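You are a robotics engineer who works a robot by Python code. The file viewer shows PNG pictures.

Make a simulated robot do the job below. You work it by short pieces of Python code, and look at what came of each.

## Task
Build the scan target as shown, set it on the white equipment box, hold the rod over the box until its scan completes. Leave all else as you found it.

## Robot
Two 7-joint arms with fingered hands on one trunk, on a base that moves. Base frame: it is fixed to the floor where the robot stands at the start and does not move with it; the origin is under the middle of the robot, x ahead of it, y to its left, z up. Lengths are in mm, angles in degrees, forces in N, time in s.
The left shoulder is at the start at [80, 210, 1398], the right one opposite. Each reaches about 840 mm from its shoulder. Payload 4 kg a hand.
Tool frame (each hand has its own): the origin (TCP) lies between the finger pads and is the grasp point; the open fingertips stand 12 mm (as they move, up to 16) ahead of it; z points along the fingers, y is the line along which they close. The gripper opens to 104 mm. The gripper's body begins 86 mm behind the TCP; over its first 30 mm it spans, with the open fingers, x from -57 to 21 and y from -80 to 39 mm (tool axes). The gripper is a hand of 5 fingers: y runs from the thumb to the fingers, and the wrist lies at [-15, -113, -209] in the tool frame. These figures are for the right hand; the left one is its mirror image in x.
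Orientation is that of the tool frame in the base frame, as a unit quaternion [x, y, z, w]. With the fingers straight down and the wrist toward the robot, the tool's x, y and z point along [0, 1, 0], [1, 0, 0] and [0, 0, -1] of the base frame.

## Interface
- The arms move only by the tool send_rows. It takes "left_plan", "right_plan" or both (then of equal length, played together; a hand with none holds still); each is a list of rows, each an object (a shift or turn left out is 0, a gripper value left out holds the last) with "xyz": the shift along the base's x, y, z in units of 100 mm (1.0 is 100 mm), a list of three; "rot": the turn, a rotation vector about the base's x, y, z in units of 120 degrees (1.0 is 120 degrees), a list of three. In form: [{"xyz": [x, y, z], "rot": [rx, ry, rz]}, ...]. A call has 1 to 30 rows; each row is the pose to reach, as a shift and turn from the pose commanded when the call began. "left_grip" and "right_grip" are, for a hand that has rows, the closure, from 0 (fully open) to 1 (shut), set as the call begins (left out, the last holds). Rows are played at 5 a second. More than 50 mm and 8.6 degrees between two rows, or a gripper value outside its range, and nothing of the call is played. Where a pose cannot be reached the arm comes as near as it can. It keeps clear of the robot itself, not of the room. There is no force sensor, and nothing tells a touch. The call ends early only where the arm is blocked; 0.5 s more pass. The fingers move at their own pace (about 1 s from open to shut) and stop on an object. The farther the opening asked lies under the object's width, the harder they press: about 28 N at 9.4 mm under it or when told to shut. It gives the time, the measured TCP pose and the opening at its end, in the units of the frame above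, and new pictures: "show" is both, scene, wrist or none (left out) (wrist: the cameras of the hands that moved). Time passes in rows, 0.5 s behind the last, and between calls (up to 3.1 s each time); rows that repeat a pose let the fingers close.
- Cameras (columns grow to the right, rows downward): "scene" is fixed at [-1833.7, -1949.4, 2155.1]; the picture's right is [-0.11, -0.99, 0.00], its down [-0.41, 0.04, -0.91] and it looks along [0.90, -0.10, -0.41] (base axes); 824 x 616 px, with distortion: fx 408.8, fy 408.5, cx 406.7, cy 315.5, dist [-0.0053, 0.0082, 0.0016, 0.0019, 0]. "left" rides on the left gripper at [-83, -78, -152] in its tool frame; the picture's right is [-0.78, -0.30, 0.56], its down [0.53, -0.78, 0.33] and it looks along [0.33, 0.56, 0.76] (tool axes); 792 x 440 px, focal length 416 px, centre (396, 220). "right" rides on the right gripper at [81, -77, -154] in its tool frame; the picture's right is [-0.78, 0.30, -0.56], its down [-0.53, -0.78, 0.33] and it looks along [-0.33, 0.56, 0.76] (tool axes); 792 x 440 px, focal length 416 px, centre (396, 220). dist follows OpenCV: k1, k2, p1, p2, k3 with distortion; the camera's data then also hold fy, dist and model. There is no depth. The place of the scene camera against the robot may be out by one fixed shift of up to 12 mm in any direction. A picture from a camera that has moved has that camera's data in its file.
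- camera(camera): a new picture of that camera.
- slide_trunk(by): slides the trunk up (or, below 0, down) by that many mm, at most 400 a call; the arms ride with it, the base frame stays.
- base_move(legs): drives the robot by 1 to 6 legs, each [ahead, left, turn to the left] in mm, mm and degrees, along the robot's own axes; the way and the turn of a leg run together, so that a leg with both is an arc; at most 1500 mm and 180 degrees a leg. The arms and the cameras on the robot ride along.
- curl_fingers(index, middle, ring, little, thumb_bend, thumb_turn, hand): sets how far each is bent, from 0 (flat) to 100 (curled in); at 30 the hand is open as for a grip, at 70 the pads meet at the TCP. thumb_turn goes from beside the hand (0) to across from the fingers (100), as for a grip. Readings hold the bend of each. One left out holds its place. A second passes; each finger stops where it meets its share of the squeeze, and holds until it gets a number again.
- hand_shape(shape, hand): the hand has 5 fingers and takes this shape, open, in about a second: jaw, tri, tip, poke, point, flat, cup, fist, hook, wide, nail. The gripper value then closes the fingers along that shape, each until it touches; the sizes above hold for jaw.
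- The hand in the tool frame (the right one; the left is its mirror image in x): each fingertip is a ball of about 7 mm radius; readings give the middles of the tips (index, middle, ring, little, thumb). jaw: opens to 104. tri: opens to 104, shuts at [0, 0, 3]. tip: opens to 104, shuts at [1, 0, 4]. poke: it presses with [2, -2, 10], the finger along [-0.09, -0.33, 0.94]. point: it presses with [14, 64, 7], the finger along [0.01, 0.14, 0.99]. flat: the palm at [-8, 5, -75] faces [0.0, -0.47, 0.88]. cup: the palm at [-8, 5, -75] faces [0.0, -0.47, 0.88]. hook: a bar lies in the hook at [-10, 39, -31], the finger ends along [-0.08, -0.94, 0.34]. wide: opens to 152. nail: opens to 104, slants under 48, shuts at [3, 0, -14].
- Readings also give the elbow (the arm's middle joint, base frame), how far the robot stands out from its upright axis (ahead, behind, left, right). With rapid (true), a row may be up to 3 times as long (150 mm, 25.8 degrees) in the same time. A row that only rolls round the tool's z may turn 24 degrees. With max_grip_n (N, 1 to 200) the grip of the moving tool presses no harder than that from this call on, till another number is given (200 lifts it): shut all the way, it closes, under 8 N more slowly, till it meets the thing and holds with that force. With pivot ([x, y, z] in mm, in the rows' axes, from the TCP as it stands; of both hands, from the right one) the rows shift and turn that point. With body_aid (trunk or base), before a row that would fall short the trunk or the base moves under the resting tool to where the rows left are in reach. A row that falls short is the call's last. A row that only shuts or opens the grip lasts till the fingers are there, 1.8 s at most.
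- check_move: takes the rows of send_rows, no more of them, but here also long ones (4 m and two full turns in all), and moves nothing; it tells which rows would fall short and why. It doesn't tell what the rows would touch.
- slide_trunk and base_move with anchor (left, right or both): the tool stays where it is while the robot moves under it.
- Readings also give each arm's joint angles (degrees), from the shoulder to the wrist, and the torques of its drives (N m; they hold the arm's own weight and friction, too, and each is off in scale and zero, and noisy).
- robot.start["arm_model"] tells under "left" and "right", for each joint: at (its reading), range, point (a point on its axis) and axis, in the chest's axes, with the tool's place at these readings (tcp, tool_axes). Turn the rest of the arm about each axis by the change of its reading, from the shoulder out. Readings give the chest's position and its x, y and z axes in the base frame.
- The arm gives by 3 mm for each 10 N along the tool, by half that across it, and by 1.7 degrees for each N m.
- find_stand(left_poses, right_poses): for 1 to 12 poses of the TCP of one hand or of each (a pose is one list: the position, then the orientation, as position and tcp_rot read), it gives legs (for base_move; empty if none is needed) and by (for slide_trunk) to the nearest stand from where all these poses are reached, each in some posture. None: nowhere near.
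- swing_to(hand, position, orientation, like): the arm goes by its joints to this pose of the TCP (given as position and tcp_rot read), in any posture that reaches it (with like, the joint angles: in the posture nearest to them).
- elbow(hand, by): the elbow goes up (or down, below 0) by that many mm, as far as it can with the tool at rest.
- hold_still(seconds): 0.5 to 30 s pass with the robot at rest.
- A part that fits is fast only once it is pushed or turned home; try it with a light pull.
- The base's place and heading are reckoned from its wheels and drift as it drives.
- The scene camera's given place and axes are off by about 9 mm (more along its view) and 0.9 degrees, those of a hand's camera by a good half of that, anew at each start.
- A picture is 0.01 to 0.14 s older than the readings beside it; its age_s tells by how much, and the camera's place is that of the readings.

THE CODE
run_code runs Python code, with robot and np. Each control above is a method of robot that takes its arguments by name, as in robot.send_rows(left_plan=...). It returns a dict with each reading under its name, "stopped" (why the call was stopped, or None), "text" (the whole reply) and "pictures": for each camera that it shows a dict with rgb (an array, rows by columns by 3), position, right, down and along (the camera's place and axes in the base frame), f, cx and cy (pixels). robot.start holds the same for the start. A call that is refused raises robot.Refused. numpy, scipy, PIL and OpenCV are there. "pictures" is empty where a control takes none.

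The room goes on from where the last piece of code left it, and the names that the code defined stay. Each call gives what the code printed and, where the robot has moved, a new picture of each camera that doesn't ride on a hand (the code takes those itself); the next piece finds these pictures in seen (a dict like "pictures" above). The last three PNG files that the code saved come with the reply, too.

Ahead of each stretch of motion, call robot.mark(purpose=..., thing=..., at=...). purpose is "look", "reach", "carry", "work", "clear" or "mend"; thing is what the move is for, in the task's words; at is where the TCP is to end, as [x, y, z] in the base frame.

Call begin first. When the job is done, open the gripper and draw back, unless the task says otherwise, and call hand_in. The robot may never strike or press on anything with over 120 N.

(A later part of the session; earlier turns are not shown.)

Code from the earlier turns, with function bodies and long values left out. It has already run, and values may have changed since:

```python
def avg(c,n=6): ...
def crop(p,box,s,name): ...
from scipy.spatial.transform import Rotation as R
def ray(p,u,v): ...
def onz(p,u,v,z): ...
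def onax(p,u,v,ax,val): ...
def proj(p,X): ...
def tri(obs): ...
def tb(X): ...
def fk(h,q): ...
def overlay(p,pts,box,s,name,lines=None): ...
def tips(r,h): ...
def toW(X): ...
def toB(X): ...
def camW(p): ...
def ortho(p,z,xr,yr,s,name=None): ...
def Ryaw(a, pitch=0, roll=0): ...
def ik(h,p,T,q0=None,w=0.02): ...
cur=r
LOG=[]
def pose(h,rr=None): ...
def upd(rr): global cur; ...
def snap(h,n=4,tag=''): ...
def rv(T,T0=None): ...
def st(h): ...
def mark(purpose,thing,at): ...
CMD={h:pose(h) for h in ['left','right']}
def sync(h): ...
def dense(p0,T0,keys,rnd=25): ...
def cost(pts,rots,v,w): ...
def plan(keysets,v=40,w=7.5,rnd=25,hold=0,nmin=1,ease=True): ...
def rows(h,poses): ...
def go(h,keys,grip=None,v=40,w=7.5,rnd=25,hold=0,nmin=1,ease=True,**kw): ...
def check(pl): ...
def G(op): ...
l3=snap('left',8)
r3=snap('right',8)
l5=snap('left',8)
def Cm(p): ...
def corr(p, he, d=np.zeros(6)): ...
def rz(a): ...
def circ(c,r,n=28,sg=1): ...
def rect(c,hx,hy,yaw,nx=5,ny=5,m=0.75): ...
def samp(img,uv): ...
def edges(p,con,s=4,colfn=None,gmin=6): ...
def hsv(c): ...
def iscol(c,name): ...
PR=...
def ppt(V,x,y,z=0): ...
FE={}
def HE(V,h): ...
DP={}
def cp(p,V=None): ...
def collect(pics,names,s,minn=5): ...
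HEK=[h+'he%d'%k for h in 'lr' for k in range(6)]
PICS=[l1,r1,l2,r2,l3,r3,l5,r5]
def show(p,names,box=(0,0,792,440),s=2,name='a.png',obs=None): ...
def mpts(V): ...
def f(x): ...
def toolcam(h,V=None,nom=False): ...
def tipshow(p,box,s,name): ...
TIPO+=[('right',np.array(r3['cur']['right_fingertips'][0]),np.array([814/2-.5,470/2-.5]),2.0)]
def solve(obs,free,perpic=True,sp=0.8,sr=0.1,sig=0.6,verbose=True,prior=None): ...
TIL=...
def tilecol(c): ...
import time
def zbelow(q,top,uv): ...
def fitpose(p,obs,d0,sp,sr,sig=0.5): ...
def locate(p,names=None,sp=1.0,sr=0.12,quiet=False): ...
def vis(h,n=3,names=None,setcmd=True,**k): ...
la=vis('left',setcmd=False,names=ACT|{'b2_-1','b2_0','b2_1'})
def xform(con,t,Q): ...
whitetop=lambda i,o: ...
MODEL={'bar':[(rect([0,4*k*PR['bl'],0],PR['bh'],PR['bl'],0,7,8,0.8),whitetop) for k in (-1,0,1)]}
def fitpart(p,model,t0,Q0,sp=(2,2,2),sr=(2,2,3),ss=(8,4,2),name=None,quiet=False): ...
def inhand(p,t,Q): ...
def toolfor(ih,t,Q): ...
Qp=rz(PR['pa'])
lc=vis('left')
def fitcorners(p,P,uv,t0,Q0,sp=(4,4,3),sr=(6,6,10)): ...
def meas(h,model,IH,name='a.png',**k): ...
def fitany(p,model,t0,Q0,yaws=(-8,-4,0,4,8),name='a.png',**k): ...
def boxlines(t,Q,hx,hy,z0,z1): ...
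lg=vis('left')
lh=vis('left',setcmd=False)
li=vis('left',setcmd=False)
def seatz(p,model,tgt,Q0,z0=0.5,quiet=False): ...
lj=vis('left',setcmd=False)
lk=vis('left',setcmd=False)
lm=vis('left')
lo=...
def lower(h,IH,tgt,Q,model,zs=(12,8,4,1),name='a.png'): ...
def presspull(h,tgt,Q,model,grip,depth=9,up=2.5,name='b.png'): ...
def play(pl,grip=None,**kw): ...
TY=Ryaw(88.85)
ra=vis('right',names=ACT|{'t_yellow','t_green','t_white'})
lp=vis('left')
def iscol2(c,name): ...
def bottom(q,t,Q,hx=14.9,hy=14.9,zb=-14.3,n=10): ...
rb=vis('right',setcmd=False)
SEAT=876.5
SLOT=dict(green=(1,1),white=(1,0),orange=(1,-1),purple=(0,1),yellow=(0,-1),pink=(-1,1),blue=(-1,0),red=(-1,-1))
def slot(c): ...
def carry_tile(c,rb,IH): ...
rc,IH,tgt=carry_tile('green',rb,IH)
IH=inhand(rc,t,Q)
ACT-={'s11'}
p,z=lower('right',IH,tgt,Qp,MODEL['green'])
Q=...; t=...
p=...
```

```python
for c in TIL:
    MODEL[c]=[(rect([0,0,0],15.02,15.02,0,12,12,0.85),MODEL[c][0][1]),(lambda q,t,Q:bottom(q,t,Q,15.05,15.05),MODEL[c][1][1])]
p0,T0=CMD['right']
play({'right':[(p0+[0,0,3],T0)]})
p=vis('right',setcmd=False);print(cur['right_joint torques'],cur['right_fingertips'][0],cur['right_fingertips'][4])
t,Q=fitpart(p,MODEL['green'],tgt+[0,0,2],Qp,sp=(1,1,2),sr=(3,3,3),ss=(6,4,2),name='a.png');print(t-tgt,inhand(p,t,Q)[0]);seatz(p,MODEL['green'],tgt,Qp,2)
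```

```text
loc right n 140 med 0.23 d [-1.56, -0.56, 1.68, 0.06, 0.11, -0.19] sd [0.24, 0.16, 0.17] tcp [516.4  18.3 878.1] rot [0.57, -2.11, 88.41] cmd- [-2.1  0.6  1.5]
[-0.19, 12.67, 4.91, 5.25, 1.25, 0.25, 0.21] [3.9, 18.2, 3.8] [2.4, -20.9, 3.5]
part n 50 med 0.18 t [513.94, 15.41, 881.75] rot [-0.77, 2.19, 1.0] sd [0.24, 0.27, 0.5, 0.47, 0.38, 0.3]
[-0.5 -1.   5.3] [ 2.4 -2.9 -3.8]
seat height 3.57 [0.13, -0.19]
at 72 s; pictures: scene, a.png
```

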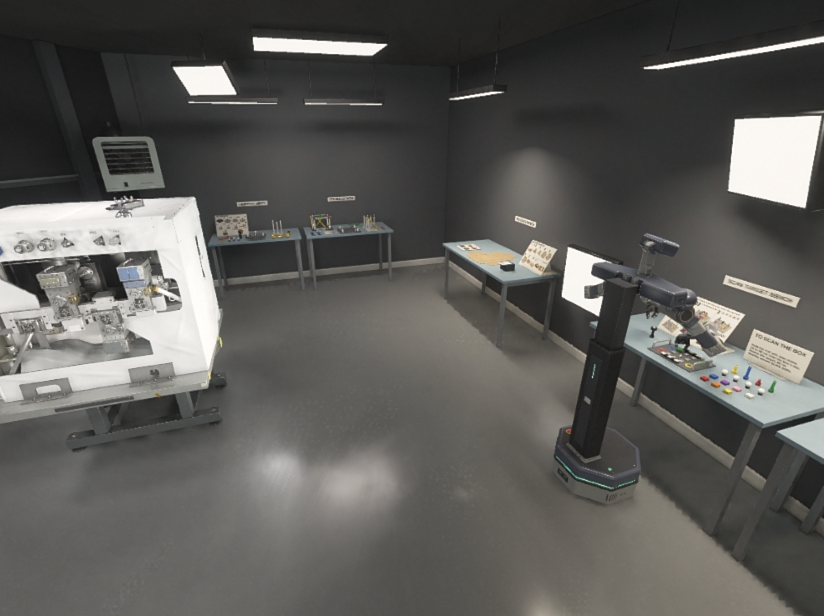

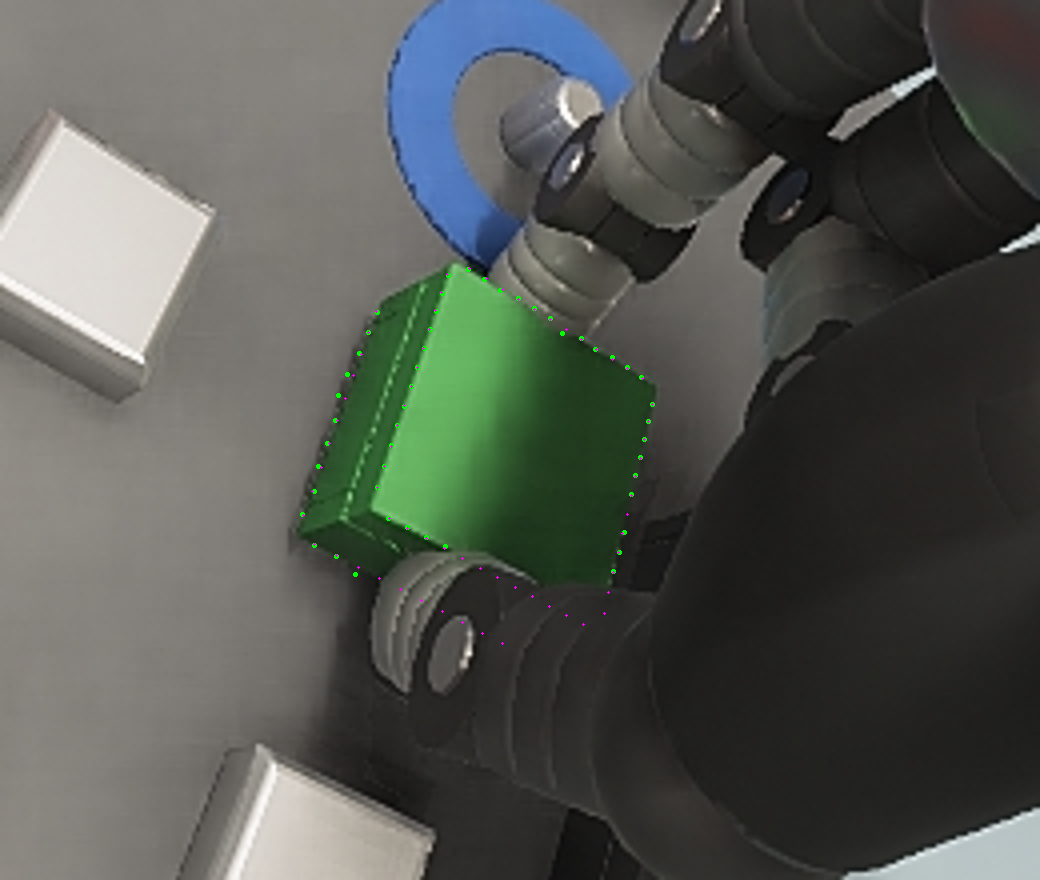

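```python
def solve2(obs,free,sp=0.8,sr=0.1,sig=0.5,it=6,prior=None,verbose=True):
    ids=sorted({p['i'] for p,_,_ in obs});names={n for _,n,_ in obs};pics={p['i']:p for p,_,_ in obs}
    by={i:[(n,e) for p,n,e in obs if p['i']==i] for i in ids};E={i:np.concatenate([e for n,e in by[i]]) for i in ids}
    rid=np.concatenate([[j]*len(E[i]) for j,i in enumerate(ids)]);nf=len(free)
    def res(V,D):
        con={n:FE[n][0](V)[0] for n in names}
        z=np.concatenate([((proj(corr(pics[i],HE(V,pics[i]['h']),D[j]),np.concatenate([con[n][e[:,0].astype(int)] for n,e in by[i]]))-E[i][:,1:3])*E[i][:,3:5]).sum(1) for j,i in enumerate(ids)])/sig
        pr=[V[k]/(5 if int(k[-1])<3 else 0.5) for k in free if k in HEK]+[(V[k]-m)/s for k,(m,s) in (prior or {}).items()]
        tc={h:toolcam(h,V) for h in ['left','right']}
        return np.r_[z,pr,np.ravel([(proj(tc[h],X)-uv)/s for h,X,uv,s in TIPO])]
    D=np.array([DP.get(i,np.zeros(6)) for i in ids]);w0=np.tile(1/np.array([sp]*3+[sr]*3),len(ids))
    for k in range(it):
        r0=res(PR,D);J=np.zeros((len(r0),nf+6*len(ids)))
        for a,key in enumerate(free):
            V=dict(PR);V[key]+=1e-3;J[:,a]=(res(V,D)-r0)/1e-3
        for a in range(6):
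            D2=D.copy();D2[:,a]+=1e-3;J[np.arange(len(rid)),nf+6*rid+a]=((res(PR,D2)-r0)/1e-3)[:len(rid)]
        w=np.ones(len(r0));w[:len(rid)]=1/(1+r0[:len(rid)]**2)
        A=J.T@(J*w[:,None]);b=J.T@(w*r0);A[nf:,nf:]+=np.diag(w0**2);b[nf:]+=w0**2*D.ravel();A+=1e-4*np.eye(len(A))
        dx=-np.linalg.solve(A,b)
        for a,key in enumerate(free): PR[key]+=float(dx[a])
        D=D+dx[nf:].reshape(-1,6)
    DP.update({i:D[j] for j,i in enumerate(ids)});sd=np.sqrt(np.diag(np.linalg.inv(A)))
    if verbose: print('n',len(rid),'med %.2f'%np.median(abs(r0[:len(rid)]*sig)));print(', '.join('%s %.2f(%.2f)'%(k,PR[k],d) for k,d in zip(free,sd)))
PR0=dict(PR);DP0=dict(DP)
PR.update(pb1z=15.0,pb2z=14.7,pinz=12.,pinr=3.2,cz=3.5,cr=10.8,cpz=17.,cpr=3.2)
for k in (-1,0,1):
    FE['pb1_%d'%k]=(lambda V,k=k:rect(ppt(V,V['railx'],4*k*V['bl'],V['pb1z']),V['bh'],V['bl'],V['pa'],5,6),lambda i,o:hsv(i)[2]>0.55 and (20<hsv(i)[0]<70 or hsv(i)[2]>0.85) and hsv(o)[2]<hsv(i)[2]-0.06)
    FE['pb2_%d'%k]=(lambda V,k=k:rect(ppt(V,-V['railx'],4*k*V['bl'],V['pb2z']),V['bh'],V['bl'],V['pa'],5,6),FE['pb1_%d'%k][1])
print([tri([(cp(rc),480/2-.5,226/2-.5),(cp(l5),1463/2-.5,161/2-.5),(cp(l3),1262/2-.5,564/2-.5)])],ppt(PR,-45,98))
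print([tri([(cp(rc),472/2-.5,719/2-.5),(cp(l3),1428/2-.5,352/2-.5),(cp(r3),310/2-.5,128/2-.5)])],ppt(PR,0,0))
ring=[n for n in FE if n[:3] in('ro_','ri_')];studs=[n for n in FE if n[0]=='s' and n[1] in '-01']
tl=['t_'+c for c in TIL if c!='white'];b1=['b1_-1','b1_0','b1_1'];b2=['b2_-1','b2_0','b2_1'];pb1=['pb1_-1','pb1_0','pb1_1'];pb2=['pb2_-1','pb2_0','pb2_1']
sets=[(PICS,ring+studs+tl+b1+b2+['rail1','rail-1','mast']),([la],b1+b2),([lc],ring+studs),([lm],b1+['mast']),([lo],ring+studs+pb1),([lp],ring+pb1+['mast']),([ra],ring+tl+pb1),([rc,LOG[-3]],ring+[s for s in studs if s!='s11']+pb1+pb2+['mast'])]
OBS=[]
for ps,ns in sets: OBS+=collect(ps,ns,2)
free=['px','py','pa','pz','rx','ry','ro','ri','tz','th','bz','bh','bl','sp','sh','sz','railx','railh','raill','mastx','masty','mastz','mr','pb1z','pb2z']+[b+k for b in ['b1','b2']+[c for c in TIL if c!='white'] for k in 'xya']+HEK
t0=time.time();solve2(OBS,free);print(time.time()-t0)
for i in sorted({p['i'] for p,_,_ in OBS}): print(i,LOG[i]['h'],DP[i].round(2).tolist())
```

```text
[(array([422.3,  68.2, 872.5]), [array([ 0.2, -0.2]), array([0.6, 0.5]), array([-0.2, -0.4])])] [422.5  68.3 861.8]
[(array([465.5, -30.6, 879.8]), [array([-0.2,  0.7]), array([0.2, 0.5]), array([ 0.3, -0.2])])] [465.5 -30.6 861.8]
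n 3220 med 0.15
px 466.43(0.59), py -29.70(0.51), pa -1.28(0.07), pz 860.12(1.09), rx 45.07(0.05), ry 98.10(0.10), ro 21.71(0.03), ri 12.85(0.03), tz 865.75(1.08), th 14.92(0.03), bz 866.14(1.10), bh 9.13(0.02), bl 11.64(0.02), sp 48.04(0.05), sh 9.50(0.02), sz 7.17(0.07), railx 87.08(0.09), railh 3.57(0.04), raill 52.58(0.12), mastx 532.94(0.74), masty 239.14(0.61), mastz 926.42(1.09), mr 8.19(0.05), pb1z 15.19(0.09), pb2z 14.88(0.14), b1x 432.98(0.72), b1y 261.30(0.62), b1a -1.31(0.09), b2x 372.92(0.71), b2y 262.64(0.64), b2a -1.29(0.10), redx 371.15(0.60), redy -257.75(0.53), reda -1.20(0.34), orangex 369.49(0.63), orangey -322.99(0.54), orangea -1.02(0.34), yellowx 367.79(0.67), yellowy -388.05(0.58), yellowa -1.24(0.62), greenx 366.25(0.71), greeny -453.20(0.64), greena -1.28(0.71), bluex 441.18(0.60), bluey -259.29(0.51), bluea -1.04(0.37), purplex 439.61(0.63), purpley -324.34(0.53), purplea -1.43(0.47), pinkx 438.04(0.70), pinky -389.54(0.58), pinka -0.45(1.20), lhe0 11.14(0.59), lhe1 5.17(0.62), lhe2 -1.41(1.02), lhe3 0.16(0.07), lhe4 0.24(0.05), lhe5 -0.17(0.08), rhe0 -6.20(0.58), rhe1 -0.66(0.59), rhe2 4.28(1.03), rhe3 -0.27(0.05), rhe4 0.21(0.06), rhe5 0.18(0.08)
8.984117984771729
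0 left [0.17, -0.26, -0.12, 0.0, 0.03, -0.0]
1 right [0.42, -0.12, -0.31, -0.01, -0.07, 0.09]
2 left [0.26, 0.66, 0.07, 0.1, 0.01, 0.04]
3 right [-0.01, -0.49, 0.07, -0.06, -0.01, 0.03]
4 left [0.56, 0.24, 0.07, -0.03, -0.01, -0.04]
5 right [-0.03, -0.45, 0.08, -0.07, 0.03, 0.09]
8 left [0.48, -0.06, -0.09, 0.06, -0.05, 0.07]
9 right [0.23, 0.96, -0.43, 0.01, -0.01, -0.03]
10 left [-0.24, -0.24, -0.06, 0.01, 0.04, 0.01]
12 left [1.08, 0.28, 0.5, -0.02, -0.05, 0.06]
22 left [-0.74, 0.7, -0.01, 0.04, 0.04, -0.01]
25 left [-0.33, 0.05, -0.75, 0.02, 0.01, -0.17]
29 right [-0.55, 0.27, 0.59, -0.01, 0.05, -0.06]
30 left [-0.75, -0.13, 0.83, -0.12, -0.04, 0.07]
32 right [-0.35, -1.19, -0.48, 0.01, 0.04, -0.08]
34 right [-0.19, -0.21, 0.04, -0.01, 0.04, -0.06]
at 72 s; pictures: none, as the robot has not moved
```

```python
Qp=rz(PR['pa']);SEAT=PR['pz']+14.7;TY=Ryaw(90+PR['pa'])
PR.update(whitex=436.5,whitey=-454.6,whitea=-1.28)
tgt=slot('green')
for p in [ra,rb]:
    locate(p,ACT-{'t_green'});t,Q=fitpart(p,MODEL['green'],[PR['greenx'],PR['greeny'],PR['tz']],Qp,sp=(2,2,3),sr=(3,3,3),ss=(5,3,2));print(t[2]-PR['tz'],inhand(p,t,Q)[0])
for p in LOG[-4:]:
    locate(p);t,Q=fitpart(p,MODEL['green'],tgt+[0,0,2],Qp,sp=(2,2,3),sr=(3,3,3),ss=(5,3,2));print(t-tgt,inhand(p,t,Q)[0]);seatz(p,MODEL['green'],tgt,Qp,2)
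p=LOG[-3];overlay(cp(p),[],(320,220,450,370),9,'a.png',boxlines(tgt,Qp,15,15,0,-14.7))
```

```text
loc right n 248 med 0.16 d [-0.66, 0.31, 0.71, -0.03, 0.04, -0.07] sd [0.25, 0.23, 0.41] tcp [ 366.9 -454.4  896.8] rot [0.05, -0.08, 88.77] cmd- [147.5 473.4 -17.2]
part n 63 med 0.08 t [365.93, -453.62, 866.52] rot [-0.71, 1.35, -1.51] sd [0.17, 0.18, 0.42, 0.43, 0.38, 0.26]
0.76581268205382 [ 1.   0.7 30.2]
loc right n 226 med 0.16 d [-0.47, 0.29, -0.05, -0.03, -0.0, -0.03] sd [0.21, 0.23, 0.27] tcp [ 365.6 -452.6  865.2] rot [-0.02, -0.12, 88.78] cmd- [148.7 471.5  14.4]
part n 52 med 0.11 t [365.79, -453.89, 867.48] rot [-1.26, 1.11, 1.11] sd [0.19, 0.21, 0.41, 0.49, 0.33, 0.29]
1.7311011200032453 [-0.2 -1.3 -2.3]
loc right n 163 med 0.21 d [-0.09, -0.2, -0.12, 0.07, -0.01, 0.01] sd [0.2, 0.14, 0.12] tcp [515.7  19.3 874.8] rot [0.5, -2.17, 88.6] cmd- [-1.3 -0.4  4.8]
part n 55 med 0.16 t [515.53, 16.55, 877.86] rot [-0.8, 4.0, -1.44] sd [0.22, 0.24, 0.44, 0.44, 0.33, 0.3]
[ 0.  -0.7  3. ] [ 0.  -2.7 -3.2]
seat height 2.01 [-0.01, -0.04]
loc right n 160 med 0.19 d [-0.14, -0.16, 0.03, -0.02, 0.06, -0.06] sd [0.2, 0.14, 0.11] tcp [515.6  19.3 872. ] rot [0.41, -2.3, 88.61] cmd- [-1.3 -0.4  7.6]
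part n 54 med 0.16 t [514.94, 16.39, 876.4] rot [-0.94, 1.41, -1.48] sd [0.21, 0.24, 0.43, 0.43, 0.33, 0.31]
[-0.6 -0.8  1.6] [ 0.5 -2.8 -4.5]
seat height 0.33 [0.06, -0.1]
loc right n 162 med 0.18 d [0.21, -0.52, 0.84, 0.04, 0.02, 0.01] sd [0.2, 0.14, 0.11] tcp [517.3  19.1 874.7] rot [0.41, -2.13, 88.49] cmd- [-2.9 -0.2  4.9]
part n 53 med 0.16 t [514.94, 16.34, 877.63] rot [-0.89, 1.72, 0.72] sd [0.2, 0.23, 0.43, 0.46, 0.33, 0.3]
[-0.6 -0.9  2.8] [ 2.2 -2.7 -3.1]
seat height 1.32 [0.06, -0.16]
loc right n 159 med 0.20 d [-0.58, -0.1, 0.82, 0.06, 0.01, -0.07] sd [0.21, 0.15, 0.12] tcp [517.5  19.  877.4] rot [0.49, -2.19, 88.53] cmd- [-3.2 -0.   2.2]
part n 50 med 0.13 t [514.63, 15.84, 880.89] rot [-0.7, 2.61, 0.81] sd [0.24, 0.27, 0.49, 0.49, 0.36, 0.3]
[-0.9 -1.4  6.1] [ 2.7 -3.1 -3.7]
seat height 3.77 [0.11, -0.16]
at 72 s; pictures: a.png
```

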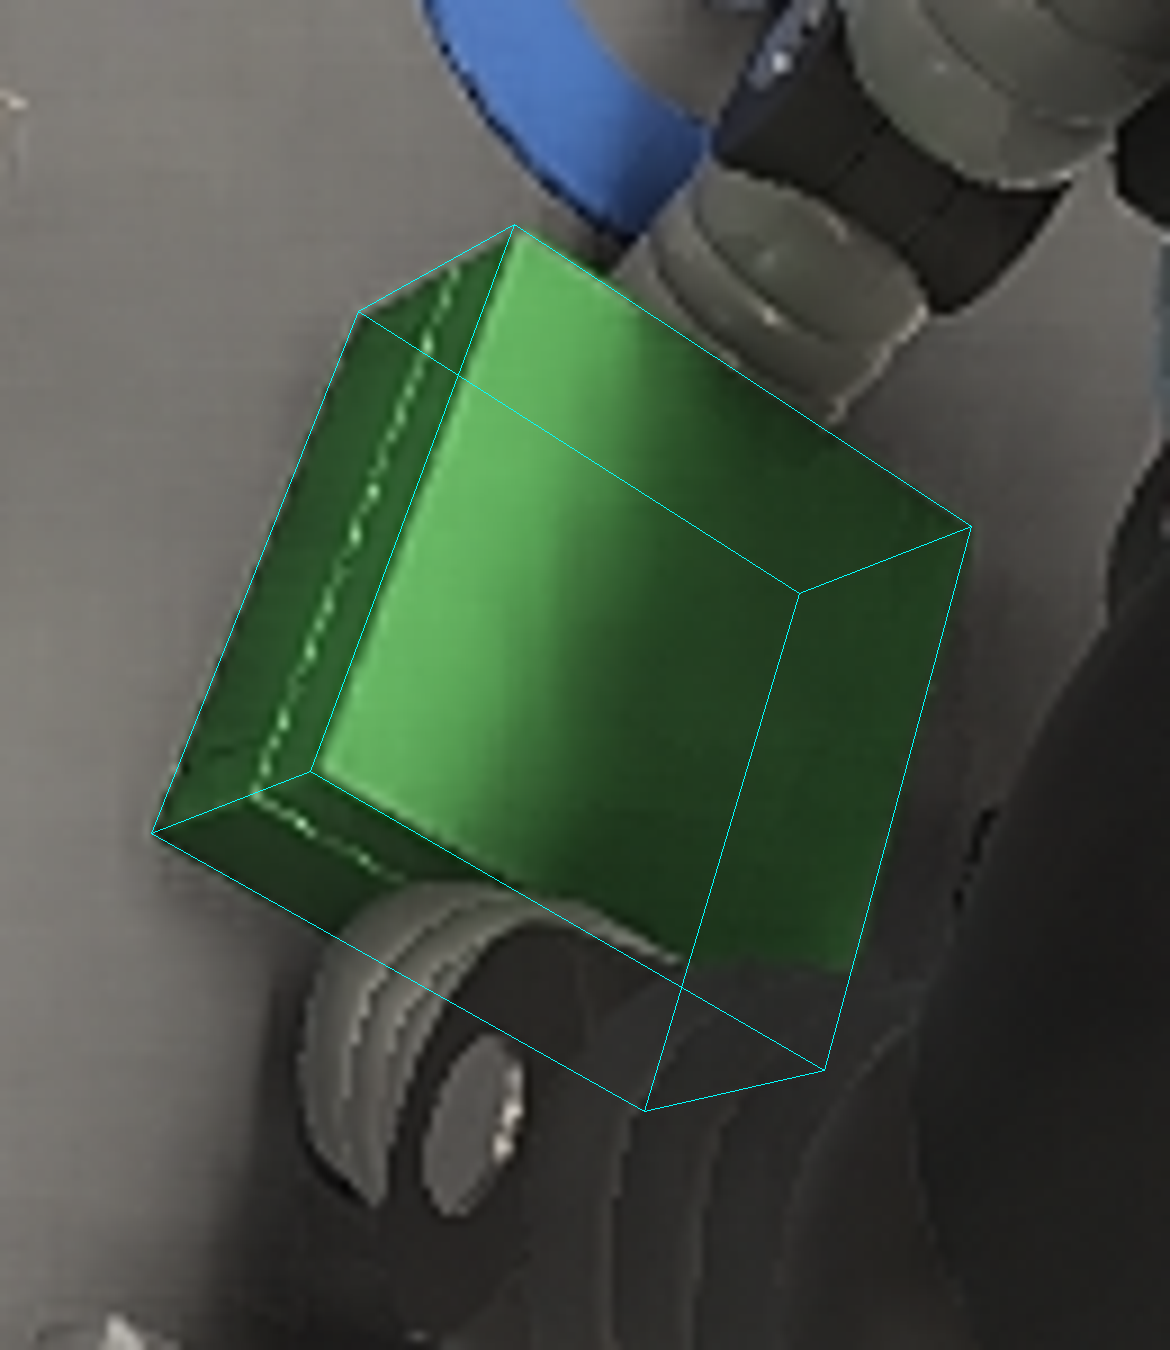

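```python
p=LOG[-1];CMD['right']=(p['vt'],p['vT']);p0,T0=CMD['right']
mark('mend','green tile',p0+[0,0,9])
play({'right':[(p0+[-1,0,4],T0),(p0+[-1.5,0,9],T0)]},{'right':G(23)})
p=vis('right');t,Q=fitpart(p,MODEL['green'],tgt+[0,0,13],Qp,sp=(2,2,3),sr=(3,3,3),ss=(7,4,2),name='a.png');IH=inhand(p,t,Q);print(t-tgt,IH[0],cur['right_fingertips'][0],cur['right_fingertips'][4])
```

```text
loc right n 171 med 0.19 d [-0.55, -1.03, 0.08, 0.07, -0.01, -0.07] sd [0.22, 0.11, 0.11] tcp [514.9  19.  888.4] rot [0.48, -2.14, 88.6] cmd- [ 1.1 -0.  -2.1]
part n 55 med 0.09 t [513.6, 17.2, 890.47] rot [0.37, 2.49, -7.85] sd [0.21, 0.25, 0.45, 0.45, 0.33, 0.27]
[-1.9 -0.  15.6] [ 1.2 -1.8 -2.1] [0.5, 20.0, 2.8] [3.2, -20.4, 3.1]
at 73 s; pictures: scene, a.png
```

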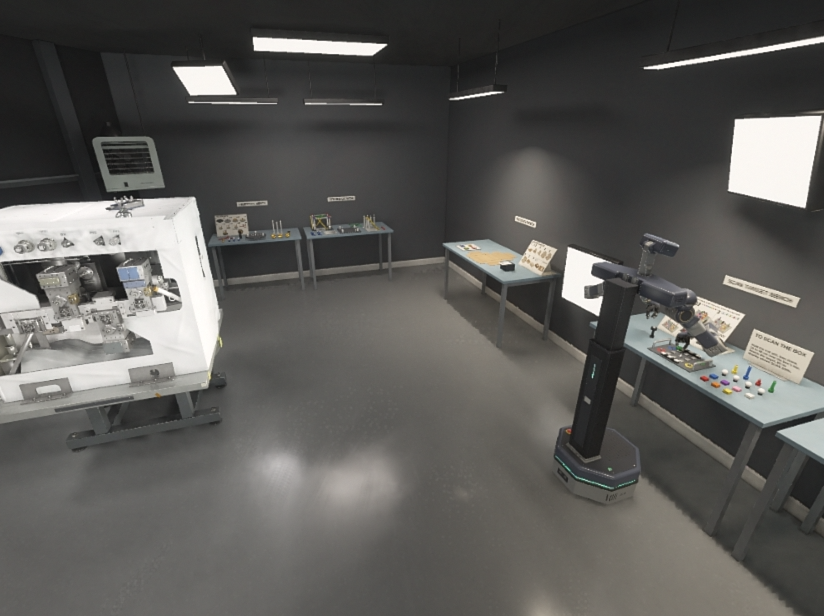

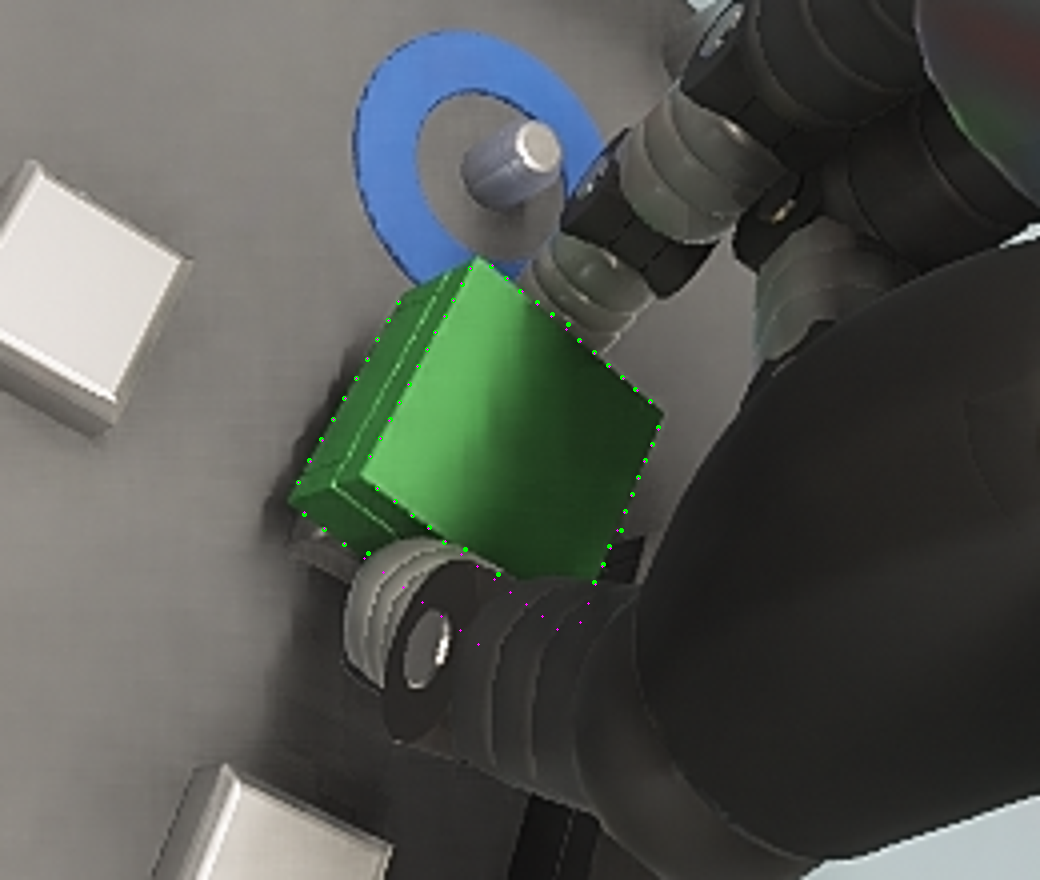

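```python
p1,T1=toolfor(IH,tgt+[0,0,12.5],R.from_euler('y',2,degrees=True).as_matrix()@rz(-2)@Qp)
go('right',[(p1,T1)],v=10,w=4)
p=vis('right');t,Q=fitany(p,MODEL['green'],p['vt']+p['vT']@IH[0],p['vT']@IH[1],yaws=(-4,0,4,8));IH=inhand(p,t,Q);print(t-tgt,IH[0],cur['right_fingertips'][0],cur['right_fingertips'][4])
```

```text
loc right n 181 med 0.23 d [0.02, 0.24, -0.16, -0.02, 0.03, -0.02] sd [0.22, 0.1, 0.11] tcp [517.1  19.8 885.2] rot [0.11, -2.24, 93.29] cmd- [-0.4 -0.7  0.1]
part n 53 med 0.16 t [516.3, 17.62, 888.1] rot [-0.29, 2.0, -0.42] sd [0.18, 0.23, 0.41, 0.43, 0.35, 0.29]
[ 0.8  0.4 13.3] [ 0.8 -2.  -3. ] [0.5, 20.0, 2.8] [1.7, -21.6, 2.7]
at 74 s; pictures: scene, a.png
```

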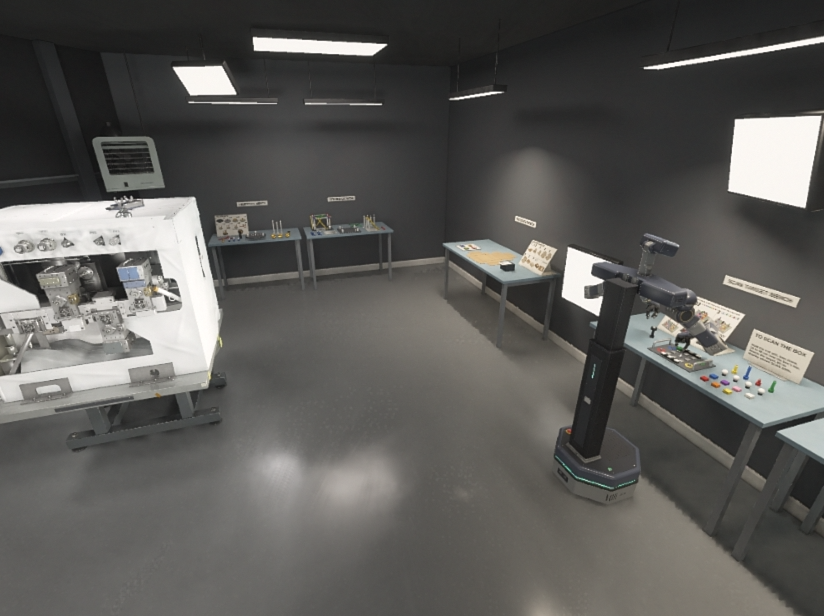

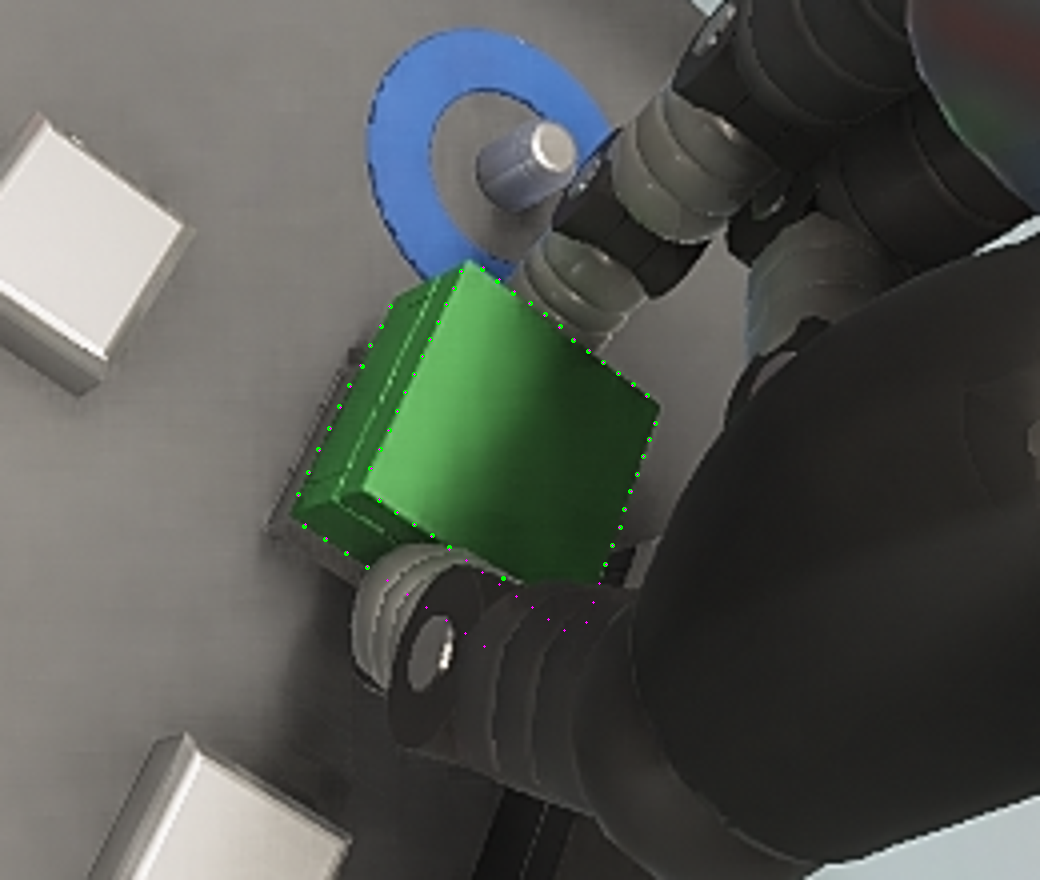

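```python
Qe=R.from_euler('y',1.5,degrees=True).as_matrix()@Qp
p1,T1=toolfor(IH,tgt+[-0.2,-0.4,0],Qe)
mark('mend','green tile',p1)
play({'right':[(p1+[0,0,z],T1) for z in (10,6,3)]})
p=vis('right',setcmd=False);z=seatz(p,MODEL['green'],tgt,Qp,2);print(cur['right_joint torques'])
if z<4:
    p2=tgt+[0,1.5,2.0+0.0]
    play({'right':[CMD['right'],(p2+[0,0,0],TY)]},{'right':G(35)})
    p=vis('right');z=seatz(p,MODEL['green'],tgt,Qp,2);print(p['vt']-tgt)
    t,Q=fitpart(p,MODEL['green'],tgt+[0,0,2],Qp,sp=(2,2,3),sr=(3,3,3),ss=(5,3,2),name='a.png');print(t-tgt)
```

```text
loc right n 172 med 0.20 d [0.64, -0.62, 0.6, 0.07, -0.02, -0.03] sd [0.2, 0.1, 0.1] tcp [515.5  18.3 874.8] rot [-0.1, -2.62, 92.32] cmd- [0.7 0.7 0.1]
seat height 1.71 [0.12, -0.18]
[0.78, 11.65, 4.09, 4.18, 0.79, 0.38, 0.22]
loc right n 162 med 0.19 d [-1.1, -0.34, 0.65, 0.09, -0.02, 0.0] sd [0.21, 0.15, 0.11] tcp [515.2  19.  876.4] rot [-0.04, 0.01, 88.8] cmd- [ 0.3 -0.3  0.4]
seat height 1.44 [0.1, -0.12]
[-0.3  1.8  1.6]
part n 63 med 0.20 t [515.31, 16.74, 877.04] rot [-1.32, 1.36, 0.27] sd [0.19, 0.21, 0.42, 0.44, 0.34, 0.31]
[-0.2 -0.5  2.2]
at 76 s; pictures: scene, a.png
```

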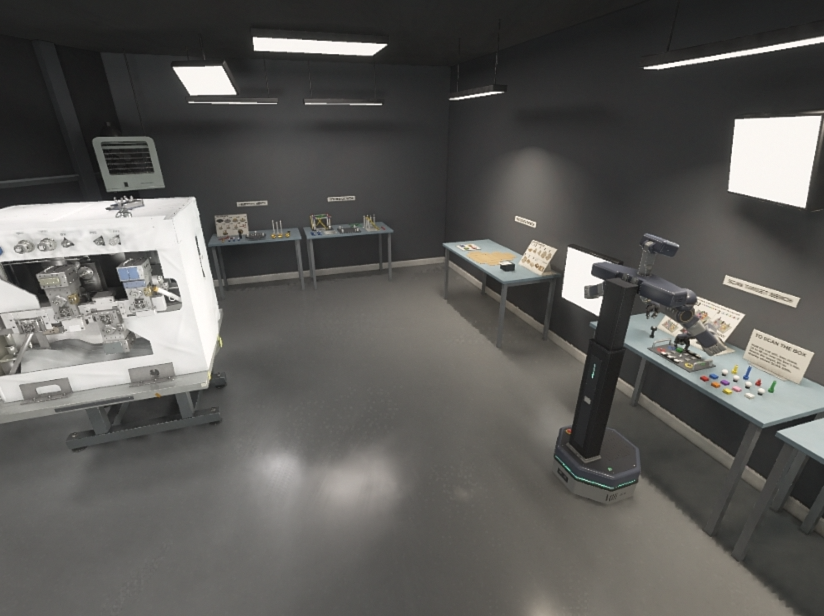

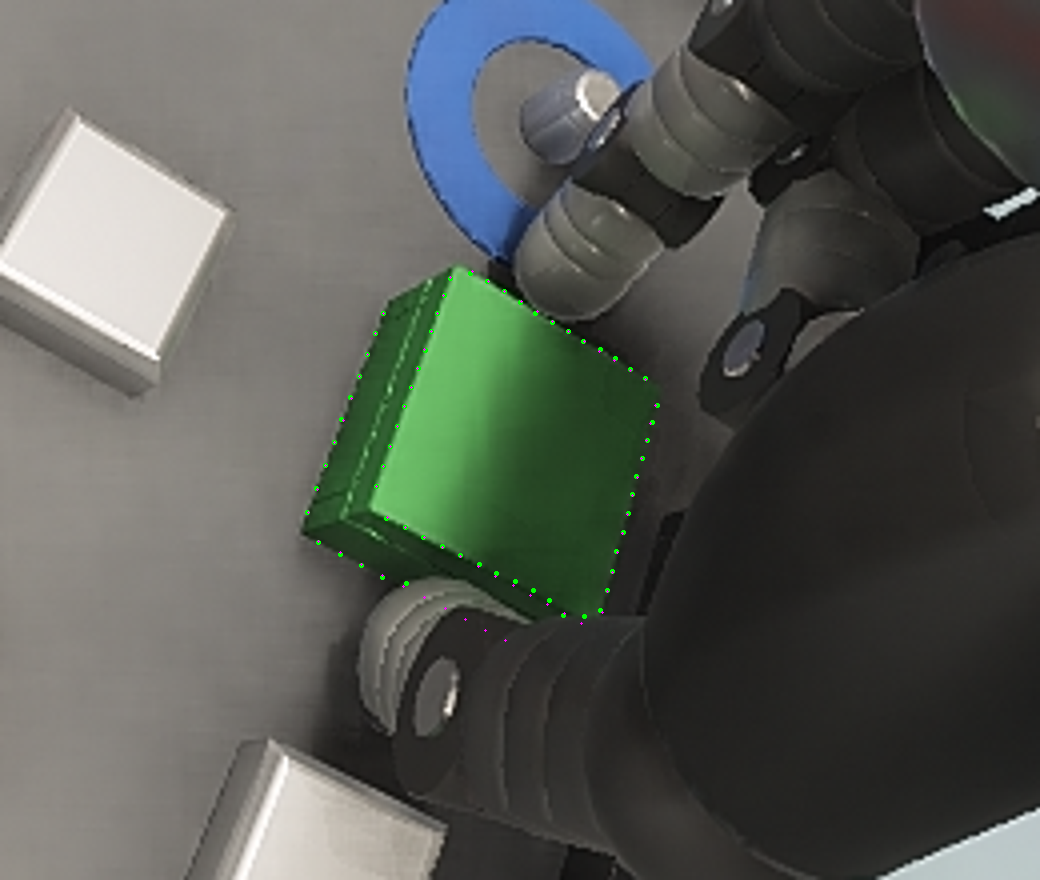

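```python
mark('work','green tile',CMD['right'][0]-[0,0,2])
play({'right':[CMD['right']]},{'right':G(21)})
p,z1,z2=presspull('right',tgt,Qp,MODEL['green'],G(21),depth=12,up=3)
print(LOG[-2]['cur']['right_fingertips'],cur['right_fingertips'])
crop(LOG[-2],(250,140,600,420),3.5,'a.png')
```

```text
seat height 0.40 [0.05, -0.04]
pressed: tq [-0.16, 8.49, 1.73, 0.86, -0.33, 0.61, -0.01] tcp [515.4  18.9 872.4] cmd [515.2  19.  864.4] open 25.9
seat height 5.61 [0.11, -0.06]
pulled: tq [-0.22, 12.34, 4.73, 4.28, 1.06, 0.46, 0.17] tcp [515.8  19.5 879.4] cmd [515.2  19.  876.9] open 25.5
[[0.3, 18.0, 3.0], [-8.8, -2.3, -57.8], [-24.6, -5.0, -64.5], [-37.3, -6.3, -70.1], [1.6, -20.8, 3.3]] [[0.9, 17.6, 4.0], [-8.8, -2.3, -57.8], [-24.6, -5.0, -64.5], [-37.3, -6.3, -70.1], [1.6, -20.8, 3.3]]
at 80 s; pictures: scene, b.png, a.png
```

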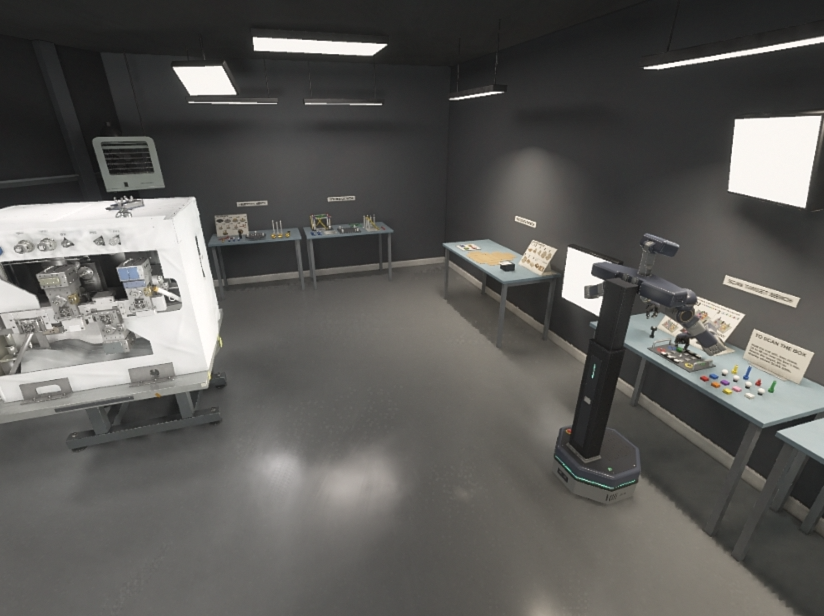

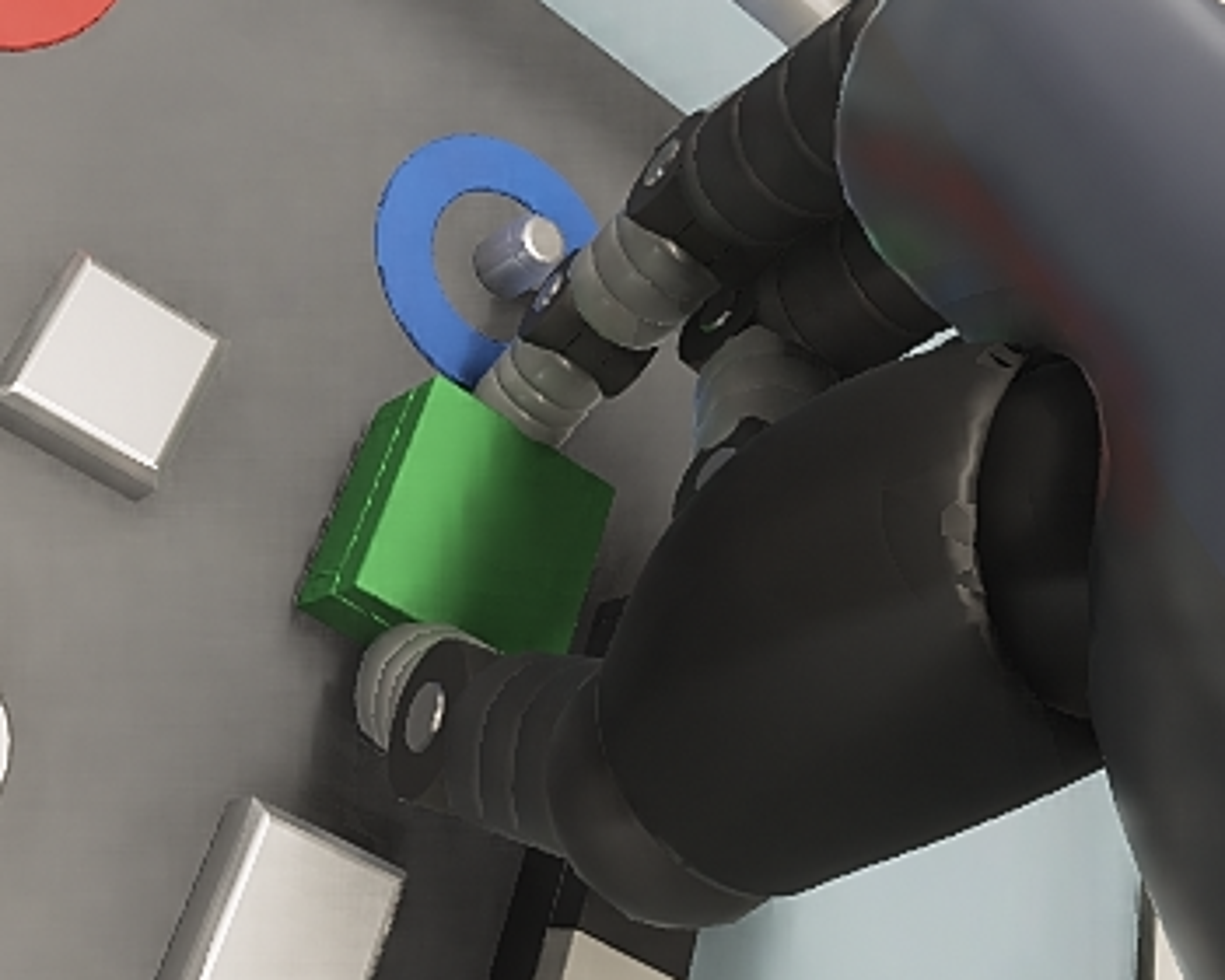

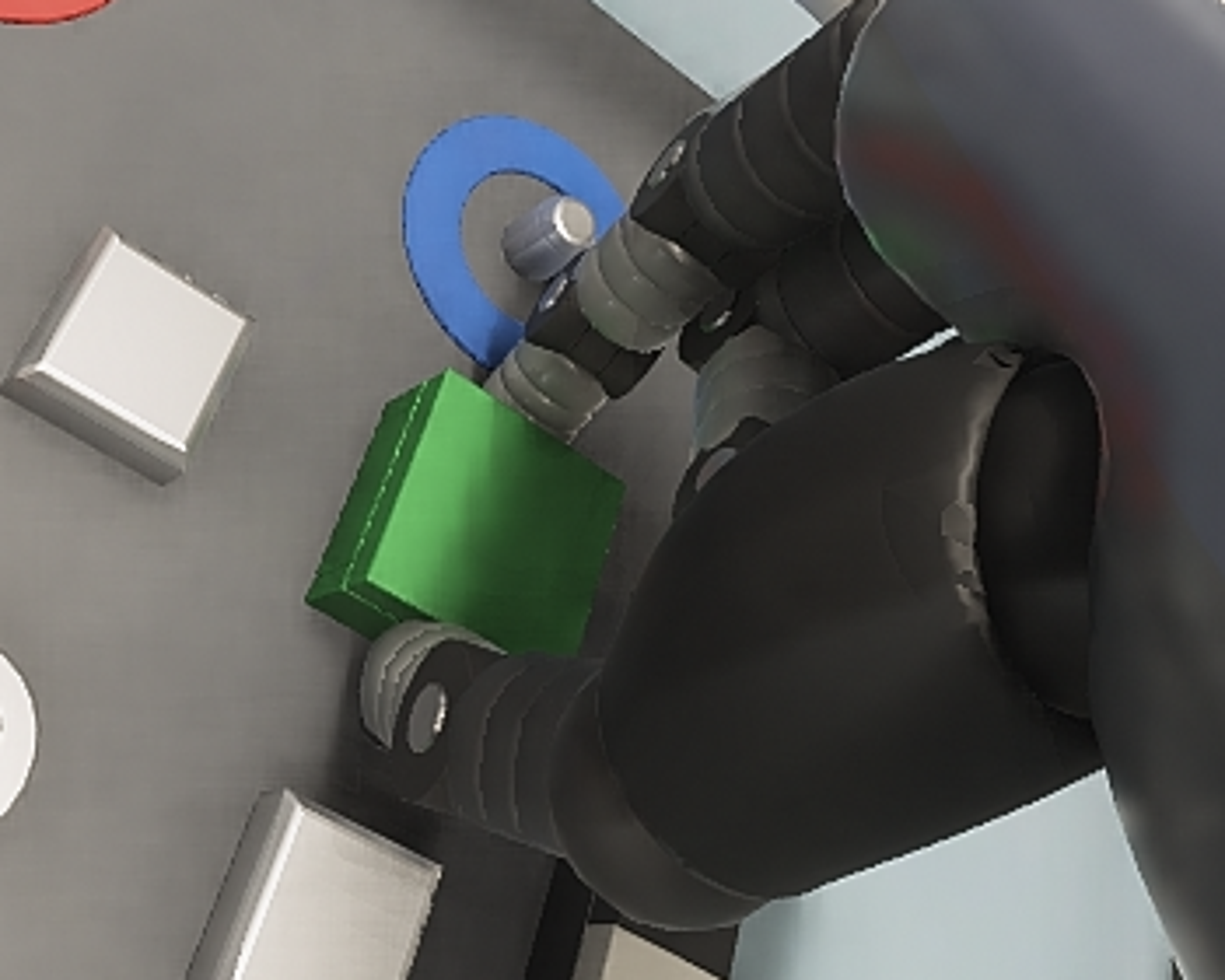

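```python
def force(h,ca,cb):
    q=cb[h+'_joint angles'];p,T,pts,axs=fk(h,q)
    J=np.array([np.cross(axs[i],p-pts[i]) for i in range(7)])
    dt=np.array(cb[h+'_joint torques'])-np.array(ca[h+'_joint torques'])
    return -np.linalg.lstsq(J/1000,dt,rcond=None)[0]
print('bar1',force('left',lg['cur'],lh['cur']),force('left',lg['cur'],li['cur']),force('left',lg['cur'],lj['cur']),force('left',lg['cur'],lk['cur']))
for i in (26,27,28): print('bar2',force('left',lo['cur'],LOG[i]['cur']))
for p in LOG[33:]: print(p['i'],force('right',rc['cur'],p['cur']),p['vt'],p['cur']['right_opening'],p['cur']['right_bend'])
```

```text
bar1 [-0.5 -0.1  2.2] [-0.9 -1.   9.9] [-0.8 -1.4 15.7] [ 2.8 -4.  -6.5]
bar2 [-0.3  0.4  2.3]
bar2 [-2.   1.4 13. ]
bar2 [ 1.3 -2.4 -2. ]
33 [-0.8 -1.9  2.5] [515.7  19.3 874.8] 26.3 [61.0, 100.0, 100.0, 100.0, 60.0, 100.0]
34 [-5.8 -4.9 15.8] [515.6  19.3 872. ] 25.5 [62.0, 100.0, 100.0, 100.0, 59.0, 100.0]
35 [ 0.7 -1.2 -0.7] [517.3  19.1 874.7] 26.0 [62.0, 100.0, 100.0, 100.0, 59.0, 100.0]
36 [ 0.6 -0.8 -2.5] [517.5  19.  877.4] 25.3 [62.0, 100.0, 100.0, 100.0, 59.0, 100.0]
37 [-0.2 -0.4  0.6] [514.9  19.  888.4] 25.2 [60.0, 100.0, 100.0, 100.0, 61.0, 99.0]
38 [-0.6  0.4 -0.3] [517.1  19.8 885.2] 25.4 [61.0, 100.0, 100.0, 100.0, 61.0, 100.0]
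39 [0.1 0.5 0.8] [515.5  18.3 874.8] 26.8 [61.0, 100.0, 100.0, 100.0, 60.0, 100.0]
40 [0.  0.1 0.5] [515.2  19.  876.4] 35.5 [56.0, 95.0, 96.0, 98.0, 56.0, 100.0]
41 [-4.  -2.8 14. ] [515.4  18.9 872.4] 25.9 [61.0, 100.0, 100.0, 100.0, 60.0, 100.0]
42 [-1.2 -1.6  0.3] [515.8  19.5 879.4] 25.5 [61.0, 100.0, 100.0, 100.0, 60.0, 100.0]
at 80 s; pictures: none, as the robot has not moved
```

```python
p=LOG[-1];CMD['right']=(p['vt'],p['vT']);p0,T0=CMD['right']
mark('mend','green tile',p0+[0,0,8])
play({'right':[(p0+[0,0,4],T0),(p0+[0,0,8],T0)]})
p=vis('right');t,Q=fitany(p,MODEL['green'],tgt+[0,0,14],Qp,yaws=(-4,0,4));IH=inhand(p,t,Q);print(t-tgt,IH[0],cur['right_fingertips'][0],cur['right_fingertips'][4])
```

```text
loc right n 167 med 0.21 d [-1.68, -0.06, 0.22, 0.09, 0.04, -0.06] sd [0.22, 0.17, 0.12] tcp [515.5  19.2 885.1] rot [-0.08, -0.08, 88.82] cmd- [0.4 0.3 2.3]
part n 53 med 0.14 t [515.22, 17.22, 887.71] rot [-1.73, 2.18, -2.06] sd [0.2, 0.21, 0.41, 0.47, 0.36, 0.3]
[-0.3  0.  12.9] [ 0.2 -2.  -2.6] [0.7, 18.7, 4.1] [1.6, -20.1, 3.1]
at 82 s; pictures: scene, a.png
```

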